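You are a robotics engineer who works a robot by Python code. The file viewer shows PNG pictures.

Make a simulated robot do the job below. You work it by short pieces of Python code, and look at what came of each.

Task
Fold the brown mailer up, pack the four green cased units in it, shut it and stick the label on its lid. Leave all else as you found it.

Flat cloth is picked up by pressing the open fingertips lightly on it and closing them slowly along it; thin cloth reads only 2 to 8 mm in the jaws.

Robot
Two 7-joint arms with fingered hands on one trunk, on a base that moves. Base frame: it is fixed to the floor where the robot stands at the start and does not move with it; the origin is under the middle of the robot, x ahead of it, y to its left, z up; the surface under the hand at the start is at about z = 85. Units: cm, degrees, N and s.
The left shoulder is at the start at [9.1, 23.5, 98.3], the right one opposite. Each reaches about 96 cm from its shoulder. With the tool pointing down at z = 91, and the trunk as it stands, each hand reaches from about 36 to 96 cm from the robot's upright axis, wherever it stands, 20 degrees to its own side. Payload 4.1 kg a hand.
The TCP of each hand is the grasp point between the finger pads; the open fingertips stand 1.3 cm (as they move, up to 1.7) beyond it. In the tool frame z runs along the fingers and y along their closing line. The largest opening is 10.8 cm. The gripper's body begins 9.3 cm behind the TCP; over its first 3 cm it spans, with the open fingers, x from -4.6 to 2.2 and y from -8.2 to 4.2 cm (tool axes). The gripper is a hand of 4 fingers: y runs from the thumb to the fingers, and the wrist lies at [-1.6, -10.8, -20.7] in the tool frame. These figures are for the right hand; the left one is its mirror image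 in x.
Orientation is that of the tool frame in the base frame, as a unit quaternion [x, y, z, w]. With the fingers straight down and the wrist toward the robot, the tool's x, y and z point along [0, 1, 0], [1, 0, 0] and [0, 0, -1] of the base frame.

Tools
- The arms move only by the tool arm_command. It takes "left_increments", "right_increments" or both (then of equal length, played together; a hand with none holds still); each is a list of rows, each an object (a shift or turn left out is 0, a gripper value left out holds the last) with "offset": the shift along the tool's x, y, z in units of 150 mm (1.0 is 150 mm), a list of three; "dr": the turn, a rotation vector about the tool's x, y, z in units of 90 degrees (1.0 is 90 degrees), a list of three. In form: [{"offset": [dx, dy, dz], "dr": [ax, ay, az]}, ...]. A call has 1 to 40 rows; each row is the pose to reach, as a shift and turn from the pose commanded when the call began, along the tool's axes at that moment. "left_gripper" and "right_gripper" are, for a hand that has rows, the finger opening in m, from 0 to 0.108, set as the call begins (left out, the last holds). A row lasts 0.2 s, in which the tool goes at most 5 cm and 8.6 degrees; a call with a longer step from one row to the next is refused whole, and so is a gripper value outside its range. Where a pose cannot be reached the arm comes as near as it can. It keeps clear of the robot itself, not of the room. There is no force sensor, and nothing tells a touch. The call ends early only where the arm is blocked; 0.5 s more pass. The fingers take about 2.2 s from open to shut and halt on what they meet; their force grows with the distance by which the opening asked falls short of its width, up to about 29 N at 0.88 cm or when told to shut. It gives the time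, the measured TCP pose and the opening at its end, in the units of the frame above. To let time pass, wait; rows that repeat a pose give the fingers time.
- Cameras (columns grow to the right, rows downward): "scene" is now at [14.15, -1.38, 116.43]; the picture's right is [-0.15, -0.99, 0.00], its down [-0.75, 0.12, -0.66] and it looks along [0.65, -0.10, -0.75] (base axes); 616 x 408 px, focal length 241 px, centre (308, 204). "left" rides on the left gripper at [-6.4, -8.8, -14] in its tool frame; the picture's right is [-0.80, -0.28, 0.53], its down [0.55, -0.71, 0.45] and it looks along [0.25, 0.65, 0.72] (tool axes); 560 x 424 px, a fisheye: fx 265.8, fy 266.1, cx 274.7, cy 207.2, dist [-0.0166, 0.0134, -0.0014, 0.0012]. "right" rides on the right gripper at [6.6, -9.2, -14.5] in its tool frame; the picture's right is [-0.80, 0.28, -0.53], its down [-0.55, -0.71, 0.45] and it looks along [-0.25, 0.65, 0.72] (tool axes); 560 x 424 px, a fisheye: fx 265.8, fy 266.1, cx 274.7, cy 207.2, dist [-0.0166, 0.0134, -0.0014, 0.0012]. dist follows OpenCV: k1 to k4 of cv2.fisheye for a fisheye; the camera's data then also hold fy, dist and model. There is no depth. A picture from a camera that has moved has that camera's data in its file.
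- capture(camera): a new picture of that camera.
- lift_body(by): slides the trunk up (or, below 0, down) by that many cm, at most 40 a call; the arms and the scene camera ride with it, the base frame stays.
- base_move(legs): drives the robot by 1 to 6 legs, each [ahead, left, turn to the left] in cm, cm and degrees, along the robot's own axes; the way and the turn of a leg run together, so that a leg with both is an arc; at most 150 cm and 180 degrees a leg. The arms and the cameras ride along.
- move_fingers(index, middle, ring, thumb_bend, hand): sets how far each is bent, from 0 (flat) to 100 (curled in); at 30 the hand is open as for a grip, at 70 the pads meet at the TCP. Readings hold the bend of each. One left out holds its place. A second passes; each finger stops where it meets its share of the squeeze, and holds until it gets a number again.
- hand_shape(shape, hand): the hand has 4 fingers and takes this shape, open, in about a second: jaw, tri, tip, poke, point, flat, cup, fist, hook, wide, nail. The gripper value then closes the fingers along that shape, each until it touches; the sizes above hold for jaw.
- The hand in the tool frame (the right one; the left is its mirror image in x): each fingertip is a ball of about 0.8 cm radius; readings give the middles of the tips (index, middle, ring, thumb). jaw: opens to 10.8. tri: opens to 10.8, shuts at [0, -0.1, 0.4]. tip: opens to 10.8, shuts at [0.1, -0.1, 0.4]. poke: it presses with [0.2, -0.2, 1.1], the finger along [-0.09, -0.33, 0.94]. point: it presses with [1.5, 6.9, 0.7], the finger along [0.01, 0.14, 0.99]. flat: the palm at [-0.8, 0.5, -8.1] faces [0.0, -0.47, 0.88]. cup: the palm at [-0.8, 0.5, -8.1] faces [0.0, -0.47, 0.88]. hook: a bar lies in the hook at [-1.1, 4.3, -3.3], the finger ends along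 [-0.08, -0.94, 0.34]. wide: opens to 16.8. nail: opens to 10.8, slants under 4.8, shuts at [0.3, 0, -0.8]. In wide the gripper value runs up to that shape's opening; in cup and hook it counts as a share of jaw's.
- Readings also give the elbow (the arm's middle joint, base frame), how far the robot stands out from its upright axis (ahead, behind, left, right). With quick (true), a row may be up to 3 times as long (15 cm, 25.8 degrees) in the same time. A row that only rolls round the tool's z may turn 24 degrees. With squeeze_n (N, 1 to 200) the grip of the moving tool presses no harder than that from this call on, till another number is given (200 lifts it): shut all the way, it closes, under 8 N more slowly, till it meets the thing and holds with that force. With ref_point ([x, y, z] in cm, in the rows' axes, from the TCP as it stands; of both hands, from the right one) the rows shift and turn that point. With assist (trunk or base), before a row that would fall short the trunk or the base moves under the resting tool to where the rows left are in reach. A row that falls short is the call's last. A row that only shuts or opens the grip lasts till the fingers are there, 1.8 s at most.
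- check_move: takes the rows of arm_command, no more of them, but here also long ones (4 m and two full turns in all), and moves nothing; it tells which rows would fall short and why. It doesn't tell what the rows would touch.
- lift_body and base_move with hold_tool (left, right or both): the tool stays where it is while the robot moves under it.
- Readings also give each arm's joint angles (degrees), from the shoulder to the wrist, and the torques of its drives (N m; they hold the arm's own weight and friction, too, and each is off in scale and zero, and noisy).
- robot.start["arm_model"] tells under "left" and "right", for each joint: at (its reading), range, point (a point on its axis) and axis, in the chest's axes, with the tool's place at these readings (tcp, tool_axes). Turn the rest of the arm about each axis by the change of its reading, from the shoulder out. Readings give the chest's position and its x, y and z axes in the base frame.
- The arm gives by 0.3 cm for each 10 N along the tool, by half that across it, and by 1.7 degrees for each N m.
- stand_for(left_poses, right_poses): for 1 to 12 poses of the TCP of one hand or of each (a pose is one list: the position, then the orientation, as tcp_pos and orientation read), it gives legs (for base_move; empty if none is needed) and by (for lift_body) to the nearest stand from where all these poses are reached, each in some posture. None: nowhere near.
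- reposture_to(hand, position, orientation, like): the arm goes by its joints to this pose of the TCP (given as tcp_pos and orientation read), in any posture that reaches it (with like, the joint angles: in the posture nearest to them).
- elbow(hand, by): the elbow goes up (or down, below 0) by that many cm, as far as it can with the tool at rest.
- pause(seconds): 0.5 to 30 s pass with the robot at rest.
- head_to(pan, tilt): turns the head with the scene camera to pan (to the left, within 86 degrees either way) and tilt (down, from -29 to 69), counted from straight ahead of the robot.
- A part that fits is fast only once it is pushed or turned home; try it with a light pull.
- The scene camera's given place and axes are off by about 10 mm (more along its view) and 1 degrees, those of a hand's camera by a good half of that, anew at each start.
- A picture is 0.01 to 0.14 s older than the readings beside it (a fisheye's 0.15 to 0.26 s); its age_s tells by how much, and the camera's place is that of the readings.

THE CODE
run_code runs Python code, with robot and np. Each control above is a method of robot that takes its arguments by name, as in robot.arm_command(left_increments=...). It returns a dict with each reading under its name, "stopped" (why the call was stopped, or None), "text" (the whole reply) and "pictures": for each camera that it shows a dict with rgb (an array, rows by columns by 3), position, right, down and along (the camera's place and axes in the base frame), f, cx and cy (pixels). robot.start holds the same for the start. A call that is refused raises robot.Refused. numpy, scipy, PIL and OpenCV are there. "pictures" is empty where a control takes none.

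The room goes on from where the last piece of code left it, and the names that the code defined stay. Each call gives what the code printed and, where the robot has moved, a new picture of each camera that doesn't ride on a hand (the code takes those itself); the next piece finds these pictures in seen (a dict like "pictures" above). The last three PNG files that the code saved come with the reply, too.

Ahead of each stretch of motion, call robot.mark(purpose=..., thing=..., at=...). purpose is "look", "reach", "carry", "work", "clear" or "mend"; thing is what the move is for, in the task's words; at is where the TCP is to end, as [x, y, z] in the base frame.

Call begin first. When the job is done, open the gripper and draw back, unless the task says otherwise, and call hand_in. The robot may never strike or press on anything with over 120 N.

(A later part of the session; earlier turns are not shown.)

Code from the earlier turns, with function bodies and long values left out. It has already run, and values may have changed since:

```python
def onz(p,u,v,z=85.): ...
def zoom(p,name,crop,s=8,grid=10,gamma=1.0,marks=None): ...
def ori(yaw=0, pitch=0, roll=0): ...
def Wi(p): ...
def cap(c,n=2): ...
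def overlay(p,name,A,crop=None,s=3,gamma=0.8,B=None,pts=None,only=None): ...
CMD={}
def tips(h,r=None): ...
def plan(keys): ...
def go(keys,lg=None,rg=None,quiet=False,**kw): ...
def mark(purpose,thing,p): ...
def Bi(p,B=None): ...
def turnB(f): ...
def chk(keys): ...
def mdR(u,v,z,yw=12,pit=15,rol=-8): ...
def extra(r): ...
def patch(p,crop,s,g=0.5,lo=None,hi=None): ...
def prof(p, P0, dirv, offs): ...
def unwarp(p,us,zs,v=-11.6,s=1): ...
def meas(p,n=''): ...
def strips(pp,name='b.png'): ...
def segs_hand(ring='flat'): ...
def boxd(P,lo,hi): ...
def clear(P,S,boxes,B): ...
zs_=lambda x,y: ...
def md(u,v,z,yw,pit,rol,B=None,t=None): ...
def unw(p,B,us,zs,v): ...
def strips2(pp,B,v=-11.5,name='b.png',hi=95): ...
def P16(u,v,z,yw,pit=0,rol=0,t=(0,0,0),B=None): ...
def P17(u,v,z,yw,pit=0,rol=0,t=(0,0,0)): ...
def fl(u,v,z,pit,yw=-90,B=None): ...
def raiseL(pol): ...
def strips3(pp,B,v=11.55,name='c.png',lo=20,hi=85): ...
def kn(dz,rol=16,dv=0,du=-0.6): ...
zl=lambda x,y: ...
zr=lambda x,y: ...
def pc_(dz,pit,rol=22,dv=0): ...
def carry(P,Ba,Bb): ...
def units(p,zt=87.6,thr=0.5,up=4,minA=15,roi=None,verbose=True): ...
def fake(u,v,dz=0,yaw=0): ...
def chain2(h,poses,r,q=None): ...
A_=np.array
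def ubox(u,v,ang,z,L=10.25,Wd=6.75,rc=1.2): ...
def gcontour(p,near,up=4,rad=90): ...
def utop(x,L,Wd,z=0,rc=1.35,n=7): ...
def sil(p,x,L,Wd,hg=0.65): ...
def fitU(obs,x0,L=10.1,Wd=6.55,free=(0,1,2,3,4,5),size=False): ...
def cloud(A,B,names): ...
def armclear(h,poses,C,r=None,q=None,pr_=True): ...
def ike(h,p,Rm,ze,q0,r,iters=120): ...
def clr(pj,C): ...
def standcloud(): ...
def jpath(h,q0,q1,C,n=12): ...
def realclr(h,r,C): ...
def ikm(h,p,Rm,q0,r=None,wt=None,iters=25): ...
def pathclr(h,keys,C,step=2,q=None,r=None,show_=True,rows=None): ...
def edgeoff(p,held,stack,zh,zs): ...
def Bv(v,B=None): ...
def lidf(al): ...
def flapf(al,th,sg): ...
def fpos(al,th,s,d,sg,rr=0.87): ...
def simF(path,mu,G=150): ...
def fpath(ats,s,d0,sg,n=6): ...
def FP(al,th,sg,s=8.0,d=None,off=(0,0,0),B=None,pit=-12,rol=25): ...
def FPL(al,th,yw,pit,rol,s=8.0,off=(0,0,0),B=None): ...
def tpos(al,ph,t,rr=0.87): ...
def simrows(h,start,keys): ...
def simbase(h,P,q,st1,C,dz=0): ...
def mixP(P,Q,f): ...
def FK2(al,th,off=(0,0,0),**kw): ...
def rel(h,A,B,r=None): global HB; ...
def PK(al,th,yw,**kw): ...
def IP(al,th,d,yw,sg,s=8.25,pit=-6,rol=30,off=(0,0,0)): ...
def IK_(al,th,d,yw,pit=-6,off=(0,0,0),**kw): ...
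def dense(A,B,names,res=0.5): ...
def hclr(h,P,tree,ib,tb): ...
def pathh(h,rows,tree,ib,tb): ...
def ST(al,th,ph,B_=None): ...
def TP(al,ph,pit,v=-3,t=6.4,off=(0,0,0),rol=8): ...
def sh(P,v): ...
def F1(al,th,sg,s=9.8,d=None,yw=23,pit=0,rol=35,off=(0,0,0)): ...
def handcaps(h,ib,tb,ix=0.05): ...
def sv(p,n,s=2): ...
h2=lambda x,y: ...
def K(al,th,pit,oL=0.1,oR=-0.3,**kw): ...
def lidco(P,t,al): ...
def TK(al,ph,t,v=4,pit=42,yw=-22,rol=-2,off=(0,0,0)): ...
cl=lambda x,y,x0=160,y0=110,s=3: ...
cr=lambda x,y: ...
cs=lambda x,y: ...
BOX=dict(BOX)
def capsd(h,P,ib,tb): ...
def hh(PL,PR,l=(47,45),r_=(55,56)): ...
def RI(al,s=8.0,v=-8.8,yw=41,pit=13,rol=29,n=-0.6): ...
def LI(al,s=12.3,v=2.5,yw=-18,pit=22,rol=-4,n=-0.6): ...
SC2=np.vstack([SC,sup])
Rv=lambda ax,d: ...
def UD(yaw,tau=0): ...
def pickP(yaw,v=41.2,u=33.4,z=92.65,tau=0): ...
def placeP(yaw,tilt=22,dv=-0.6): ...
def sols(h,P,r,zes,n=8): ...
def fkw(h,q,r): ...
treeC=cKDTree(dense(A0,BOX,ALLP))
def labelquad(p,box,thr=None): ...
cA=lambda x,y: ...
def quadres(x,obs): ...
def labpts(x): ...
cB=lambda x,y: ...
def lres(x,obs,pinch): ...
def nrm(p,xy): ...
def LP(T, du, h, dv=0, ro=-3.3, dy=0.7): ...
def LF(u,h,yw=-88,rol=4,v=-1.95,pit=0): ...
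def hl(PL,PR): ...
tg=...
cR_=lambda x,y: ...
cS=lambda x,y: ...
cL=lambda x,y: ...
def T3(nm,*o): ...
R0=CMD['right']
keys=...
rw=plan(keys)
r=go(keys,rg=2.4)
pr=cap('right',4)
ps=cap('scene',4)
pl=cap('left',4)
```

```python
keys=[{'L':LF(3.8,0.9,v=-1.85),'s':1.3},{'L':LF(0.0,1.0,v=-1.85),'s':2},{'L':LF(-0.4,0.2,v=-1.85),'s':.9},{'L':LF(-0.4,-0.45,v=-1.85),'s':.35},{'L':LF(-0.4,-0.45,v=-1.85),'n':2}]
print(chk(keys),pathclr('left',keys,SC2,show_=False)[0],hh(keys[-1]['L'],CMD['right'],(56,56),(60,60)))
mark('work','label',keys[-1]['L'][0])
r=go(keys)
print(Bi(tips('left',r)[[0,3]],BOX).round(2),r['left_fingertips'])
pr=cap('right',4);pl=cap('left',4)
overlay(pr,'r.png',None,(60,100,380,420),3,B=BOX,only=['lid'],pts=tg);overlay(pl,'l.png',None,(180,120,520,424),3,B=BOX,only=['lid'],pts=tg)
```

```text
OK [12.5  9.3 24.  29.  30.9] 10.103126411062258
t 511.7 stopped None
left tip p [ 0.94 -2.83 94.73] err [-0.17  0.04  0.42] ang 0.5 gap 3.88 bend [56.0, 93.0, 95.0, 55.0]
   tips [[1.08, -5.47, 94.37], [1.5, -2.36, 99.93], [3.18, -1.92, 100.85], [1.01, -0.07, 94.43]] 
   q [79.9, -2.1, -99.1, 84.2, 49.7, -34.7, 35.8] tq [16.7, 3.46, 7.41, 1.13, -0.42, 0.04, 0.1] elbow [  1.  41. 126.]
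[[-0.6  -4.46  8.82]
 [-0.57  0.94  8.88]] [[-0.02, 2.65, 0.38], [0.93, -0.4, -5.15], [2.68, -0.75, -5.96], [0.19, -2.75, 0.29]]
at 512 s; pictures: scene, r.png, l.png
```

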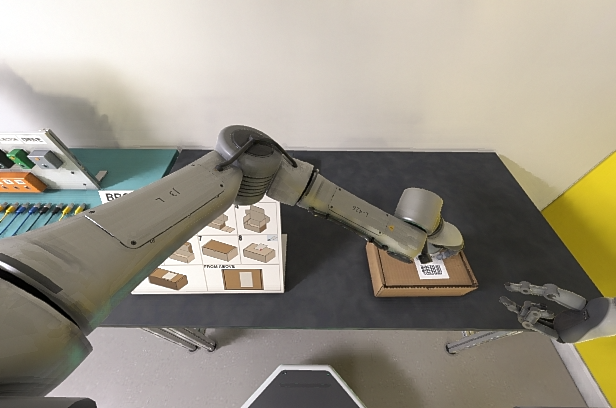

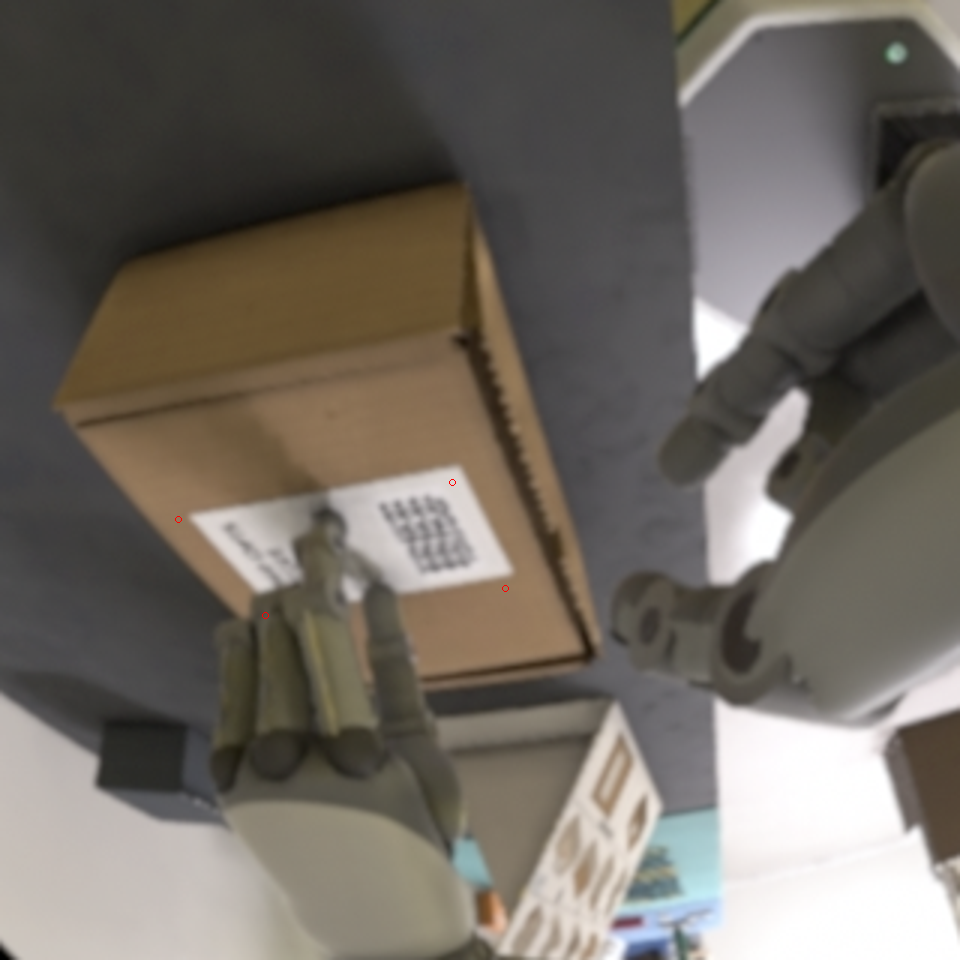

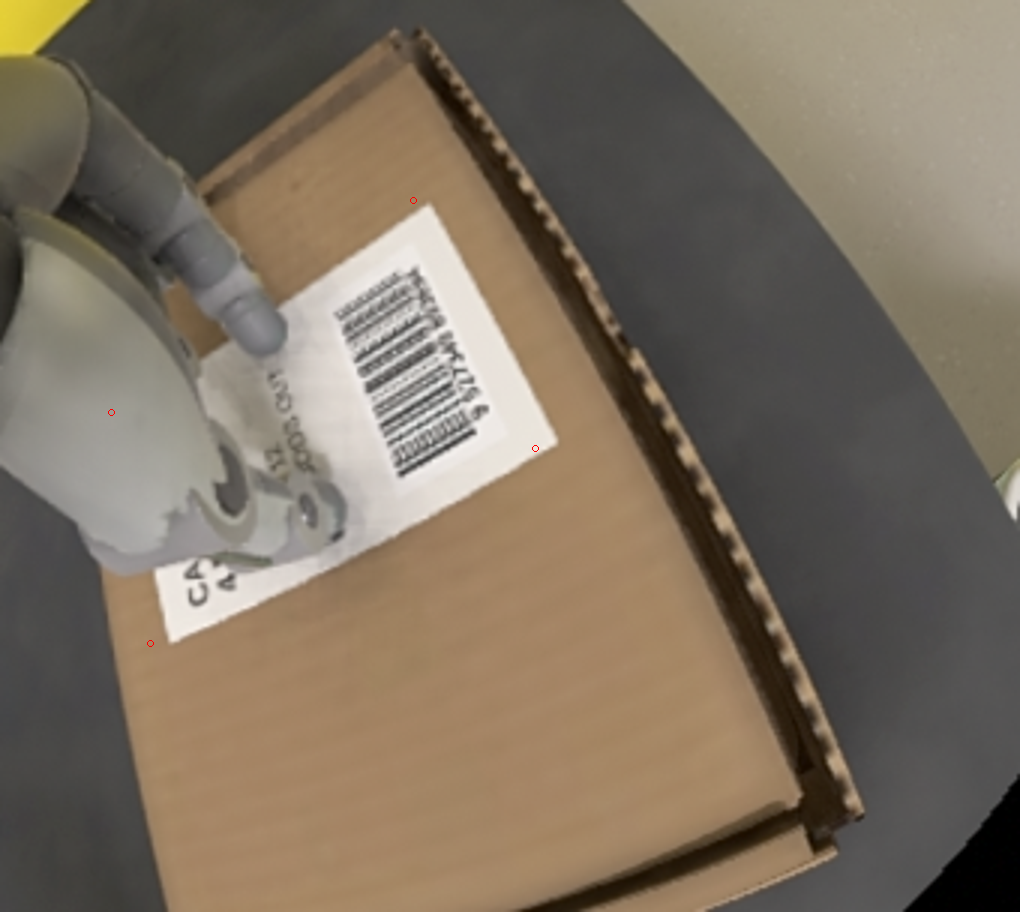

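```python
keys=[{'L':LF(-0.7,0.7,v=-1.85),'s':1.3},{'L':LF(-3.9,0.8,v=-1.85),'s':2},{'L':LF(-4.2,0.0,v=-1.85),'s':.9},{'L':LF(-4.2,-0.75,v=-1.85),'s':.35},{'L':LF(-4.2,-0.75,v=-1.85),'n':2}]
c=chk(keys);cc=pathclr('left',keys,SC2,show_=False);d_=hh(keys[-1]['L'],CMD['right'],(56,56),(60,60));print(c,cc,d_,realclr('left',r,SC2))
if c=='OK' and cc[0].min()>4 and d_>3:
    mark('work','label',keys[-1]['L'][0])
    r=go(keys)
    print(Bi(tips('left',r)[[0,3]],BOX).round(2),r['left_fingertips'],realclr('left',r,SC2))
    pr=cap('right',4);pl=cap('left',4)
    overlay(pr,'r.png',None,(60,100,380,420),3,B=BOX,only=['lid'],pts=tg);overlay(pl,'l.png',None,(180,120,520,424),3,B=BOX,only=['lid'],pts=tg)
```

```text
OK (array([10.1,  6.8, 25.2, 30.5, 31.1]), array([ 77.36,  -2.95, -99.4 ,  87.38,  43.86, -38.31,  40.62])) 7.209943981516987 [10.2  7.  25.1]
t 513.5 stopped None
left tip p [-2.76 -2.97 94.55] err [-0.08 -0.04  0.54] ang 0.6 gap 3.95 bend [56.0, 93.0, 95.0, 55.0]
   tips [[-2.62, -5.62, 94.19], [-2.2, -2.5, 99.75], [-0.53, -2.05, 100.67], [-2.7, -0.22, 94.25]] 
   q [77.2, -2.5, -98.5, 88.6, 43.1, -39.3, 40.8] tq [14.49, 2.36, 5.27, 1.11, 0.07, -0.24, -0.02] elbow [  0.  41. 125.]
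[[-4.31 -4.54  8.64]
 [-4.28  0.86  8.7 ]] [[-0.02, 2.65, 0.38], [0.93, -0.4, -5.15], [2.68, -0.75, -5.96], [0.19, -2.75, 0.29]] [10.2  6.9 26.2]
at 514 s; pictures: scene, r.png, l.png
```

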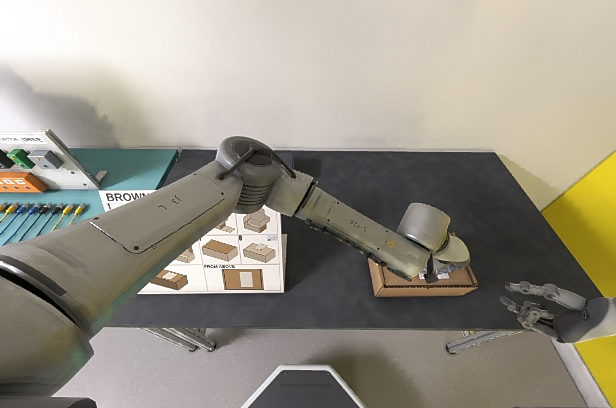

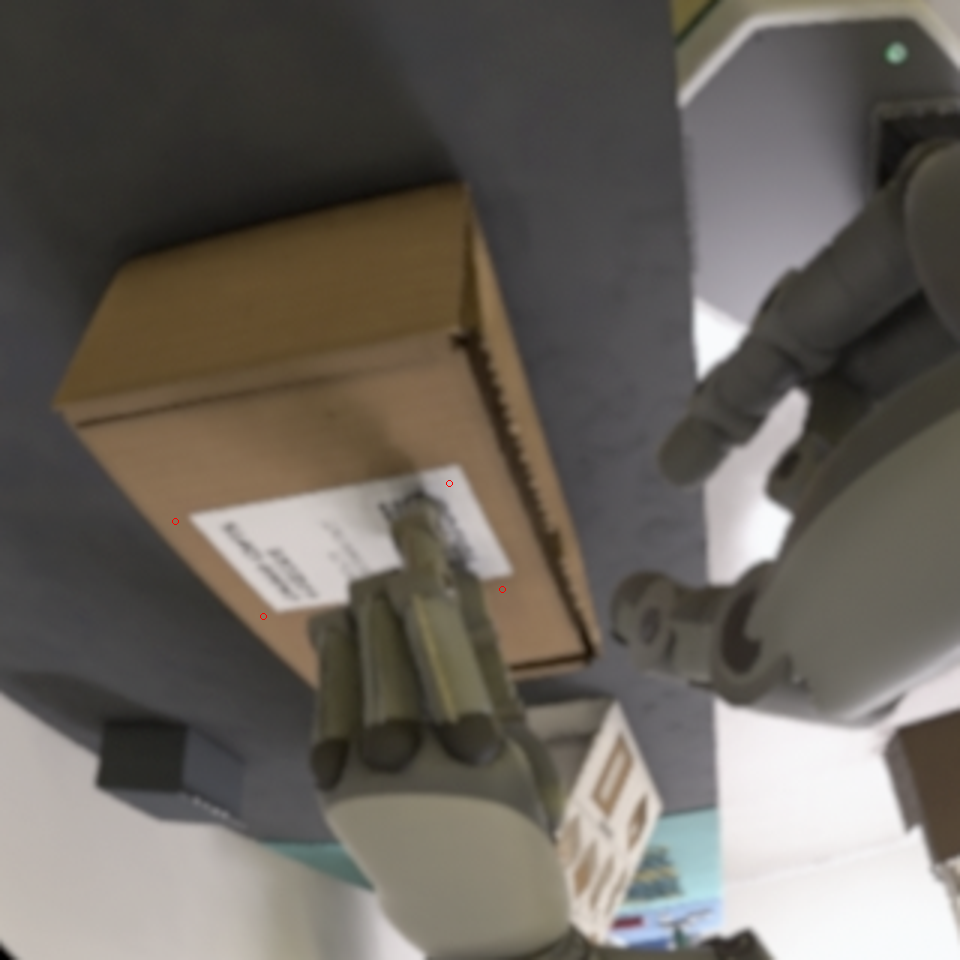

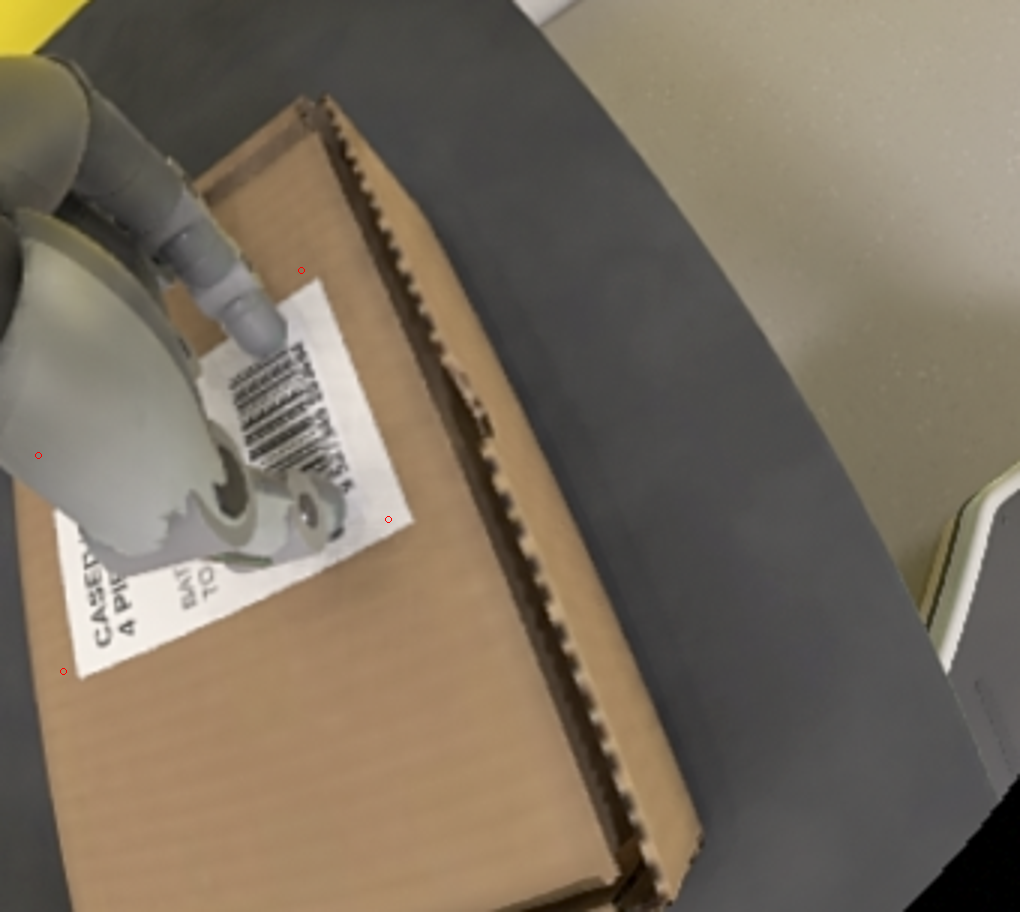

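```python
L0=CMD['left'];R0=CMD['right']
keys=[{'L':(L0[0]+[0,0,3],L0[1]),'R':R0,'s':1.5}]
keys2=[{'L':(L0[0]+[-0.5,4,10],ori(-84,5,3)),'R':(R0[0]+[0,-4,3],R0[1]),'s':3},{'L':(A_([-5,13,111.]),ori(-76,14,2)),'R':(R0[0]+[1,-11,8],R0[1]),'s':3}]
c=chk(keys+keys2);cc=pathclr('left',keys+keys2,SC2,step=2);print(c,cc);print(pathclr('right',keys+keys2,SC2,step=3))
if c=='OK' and cc[0].min()>4:
    mark('clear','mailer',keys2[-1]['L'][0])
    go([{'L':keys[0]['L'],'s':1.5}],quiet=True)
    r=go(keys2,lg=10.8,rg=10.8,squeeze_n=200)
    print(realclr('left',r,SC2))
    ps=cap('scene',6);pr=cap('right',4);pl=cap('left',4)
    zoom(ps,'s.png',(350,205,500,315),7);sv(pr,'r.png');sv(pl,'l.png')
```

```text
[-3. -3. 96.] [ 79.  -2. -98.  89.  45. -40.  40.] e0.0 elb [  0.  41. 126.] fore,elb,wr,cam,hand [10.6  7.4 26.4 32.  31.6]
[-3. -2. 99.] [ 80.   2. -95.  96.  44. -42.  44.] e0.0 elb [  2.  43. 127.] fore,elb,wr,cam,hand [10.9  7.7 25.6 31.6 30.4]
[ -3.   1. 104.] [ 80.   8. -92. 106.  40. -46.  48.] e0.0 elb [  3.  47. 129.] fore,elb,wr,cam,hand [11.6  8.4 24.  30.5 27.9]
[ -4.   6. 107.] [ 76.  16. -90. 118.  32. -50.  54.] e0.0 elb [  3.  52. 128.] fore,elb,wr,cam,hand [11.6  8.4 21.5 28.3 23.9]
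[ -5.  11. 110.] [ 73.  24. -88. 128.  26. -54.  58.] e0.0 elb [  3.  58. 127.] fore,elb,wr,cam,hand [12.   8.8 19.8 27.1 20.8]
[ -5.  13. 111.] [ 72.  28. -87. 133.  24. -55.  60.] e0.0 elb [  2.  61. 127.] fore,elb,wr,cam,hand [12.4  9.2 19.3 26.8 19.8]
OK (array([10.6,  7.4, 19.3, 26.8, 19.8]), array([ 71.54,  27.69, -87.31, 133.19,  23.9 , -55.41,  59.52]))
[-11. -13. 102.] [ -13.  114.  -58.  121.    5.   25. -124.] e0.0 elb [-35. -30. 148.] fore,elb,wr,cam,hand [65.4 76.  60.6 64.1 49.2]
[-11. -16. 104.] [ -12.  118.  -60.  119.    8.   31. -127.] e0.0 elb [-35. -29. 151.] fore,elb,wr,cam,hand [68.3 76.8 63.5 66.9 52.1]
[-11. -20. 107.] [ -12.  122.  -61.  114.   10.   40. -127.] e0.0 elb [-34. -28. 153.] fore,elb,wr,cam,hand [72.5 78.1 67.7 71.2 56.3]
[-10. -24. 110.] [ -12.  124.  -61.  107.   10.   49. -126.] e0.0 elb [-34. -27. 155.] fore,elb,wr,cam,hand [76.8 79.3 72.  75.5 60.6]
(array([65.4, 76. , 60.6, 64.1, 49.2]), array([ -12.38,  124.24,  -60.91,  106.79,   10.24,   49.48, -125.91]))
t 517.0 stopped None
left tip p [ -4.98  13.12 111.03] err [0.02 0.12 0.03] ang 0.1 gap 10.12 bend [31.0, 93.0, 95.0, 31.0]
   tips [[-3.51, 7.34, 112.15], [-4.64, 14.89, 115.96], [-3.1, 15.84, 116.71], [-5.73, 19.01, 109.41]] 
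   q [70.8, 27.4, -86.6, 133.8, 23.9, -56.6, 58.9] tq [18.73, 3.43, 9.12, 3.04, -1.23, 0.46, -0.02] elbow [  2.  61. 126.]
right tip p [ -9.92 -24.01 109.61] err [ 0.21  0.25 -0.06] ang 0.2 gap 10.38 bend [31.0, 93.0, 95.0, 31.0]
   tips [[-12.08, -24.22, 104.15], [-13.21, -27.31, 111.8], [-14.91, -26.78, 113.02], [-7.73, -23.01, 115.23]] 
   q [-11.1, 124.2, -62.3, 107.1, 10.3, 49.4, -126.4] tq [5.2, 19.47, 3.75, -4.35, 0.58, 0.54, -0.14] elbow [-34. -27. 155.]
[12.3  8.9 19.4]
at 524 s; pictures: scene, s.png, r.png, l.png
```

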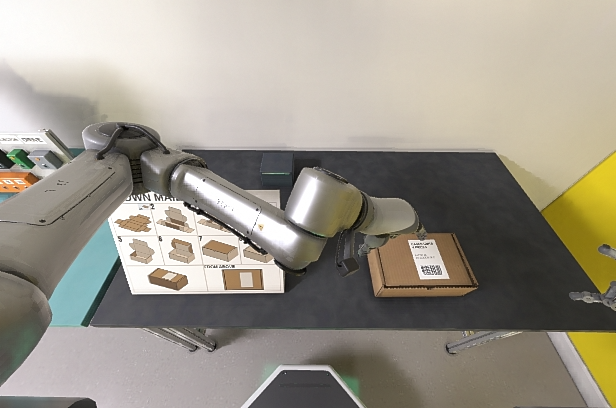

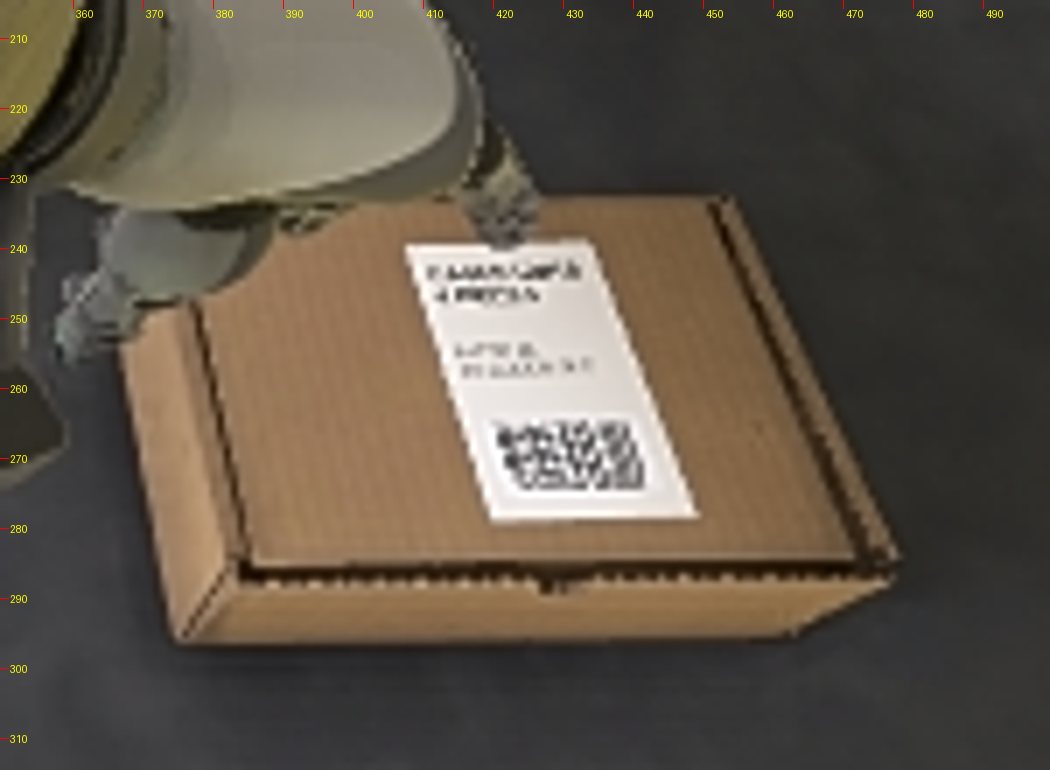

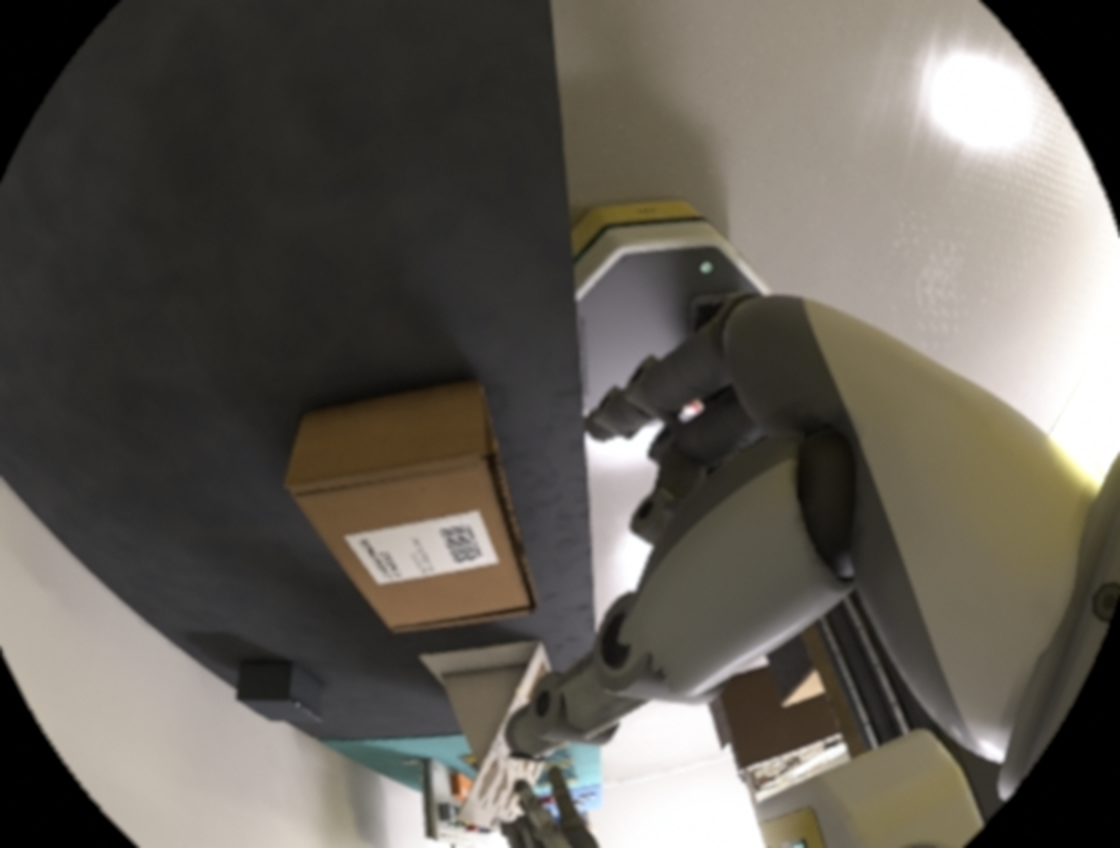

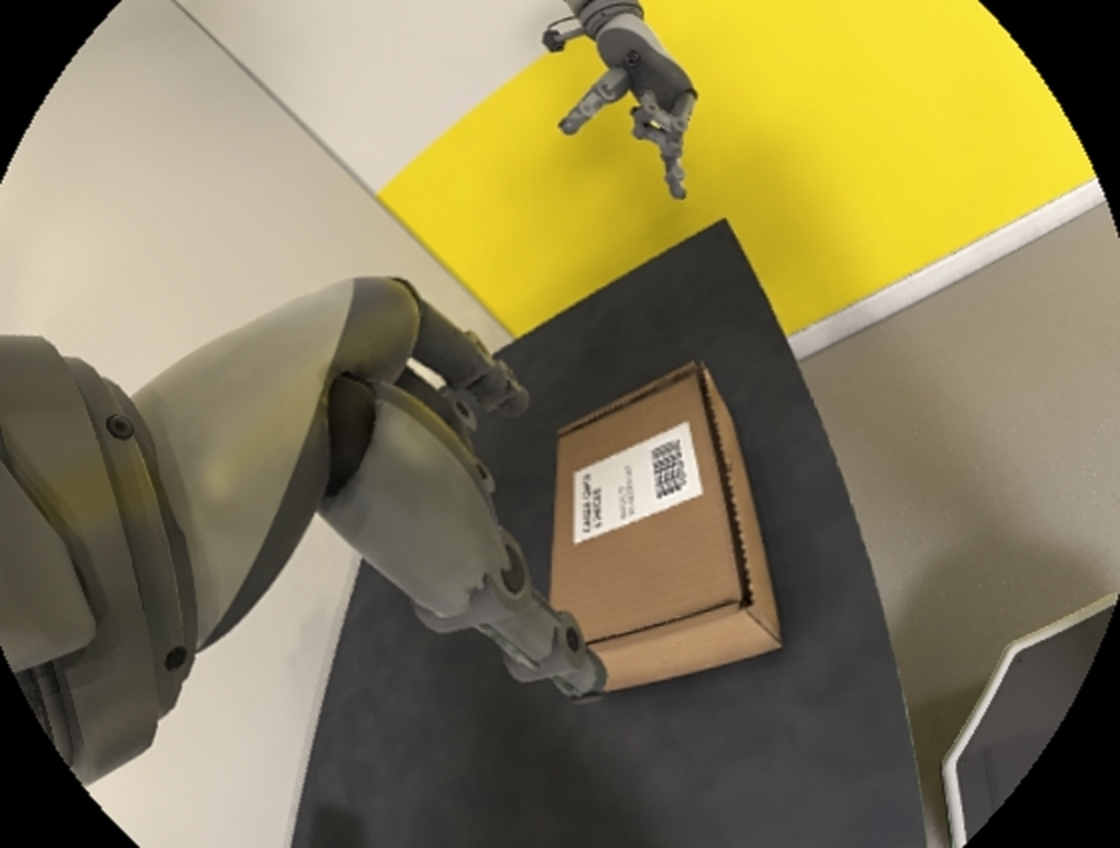

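```python
ps=cap('scene',4);pl=cap('left',4);pr=cap('right',4)
cS=lambda x,y:(x/7+350-.5,y/7+205-.5)
T3('label far left',(pl,)+h2(575,545),(pr,)+h2(378,586),(ps,)+cS(403,244))
T3('label far right',(pl,)+h2(574,472),(pr,)+h2(344,536),(ps,)+cS(590,240))
T3('label near right',(pl,)+h2(688,421),(pr,)+h2(479,510),(ps,)+cS(700,517))
T3('label near left',(pl,)+h2(704,494),(pr,)+h2(499,563),(ps,)+cS(490,521))
T3('lid front left',(pl,)+h2(739,598),(pr,)+h2(527,604),(ps,)+cS(250,565))
print('stand corner',Wi(onz(ps,285,292.5,85.4)).round(1))
overlay(ps,'s.png',None,(200,140,500,320),3.5,pts=A_([[35.7,36,92.3],[46.4,36,92.3],[46.4,47.6,92.3],[35.7,47.6,92.3],[-5.4,36.4,85.4],[9.5,36.4,112]]))
```

```text
label far left [5.24 2.18 8.16] [0.23, 0.05, 0.28]
label far right [ 5.4 -5.7  8.1] [0.12, 0.17, 0.28]
label near right [-6.11 -5.97  7.69] [0.09, 0.14, 0.22]
label near left [-6.26  1.89  7.72] [0.14, 0.14, 0.28]
lid front left [-7.55 10.91  7.44] [0.09, 0.13, 0.17]
stand corner [-5.5 36.  85.4]
at 530 s; pictures: s.png
```

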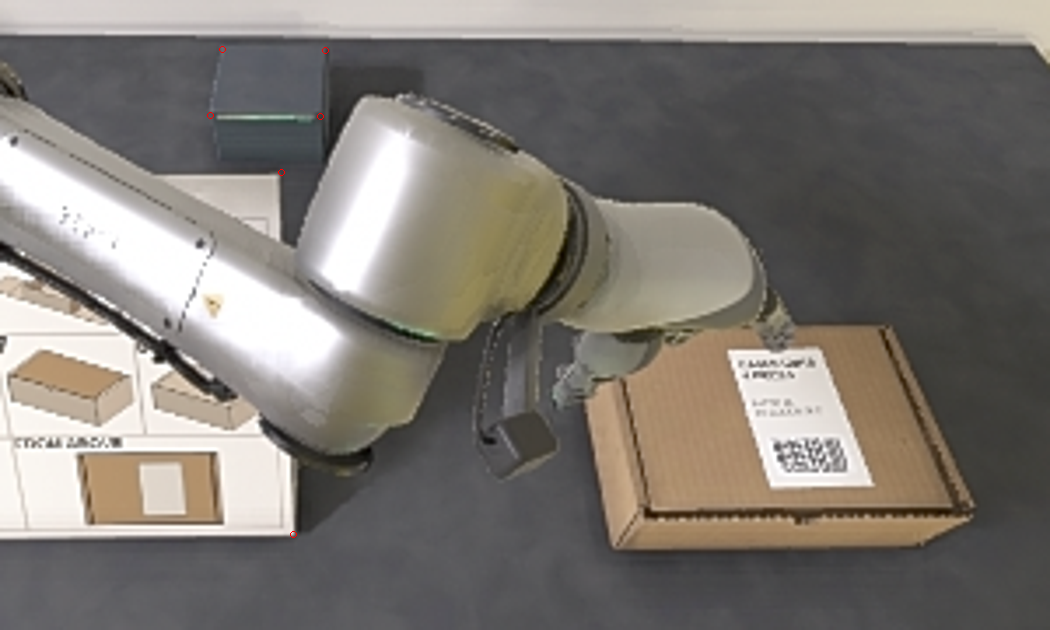

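Request:
hand_in()

```text
Handed in.
```

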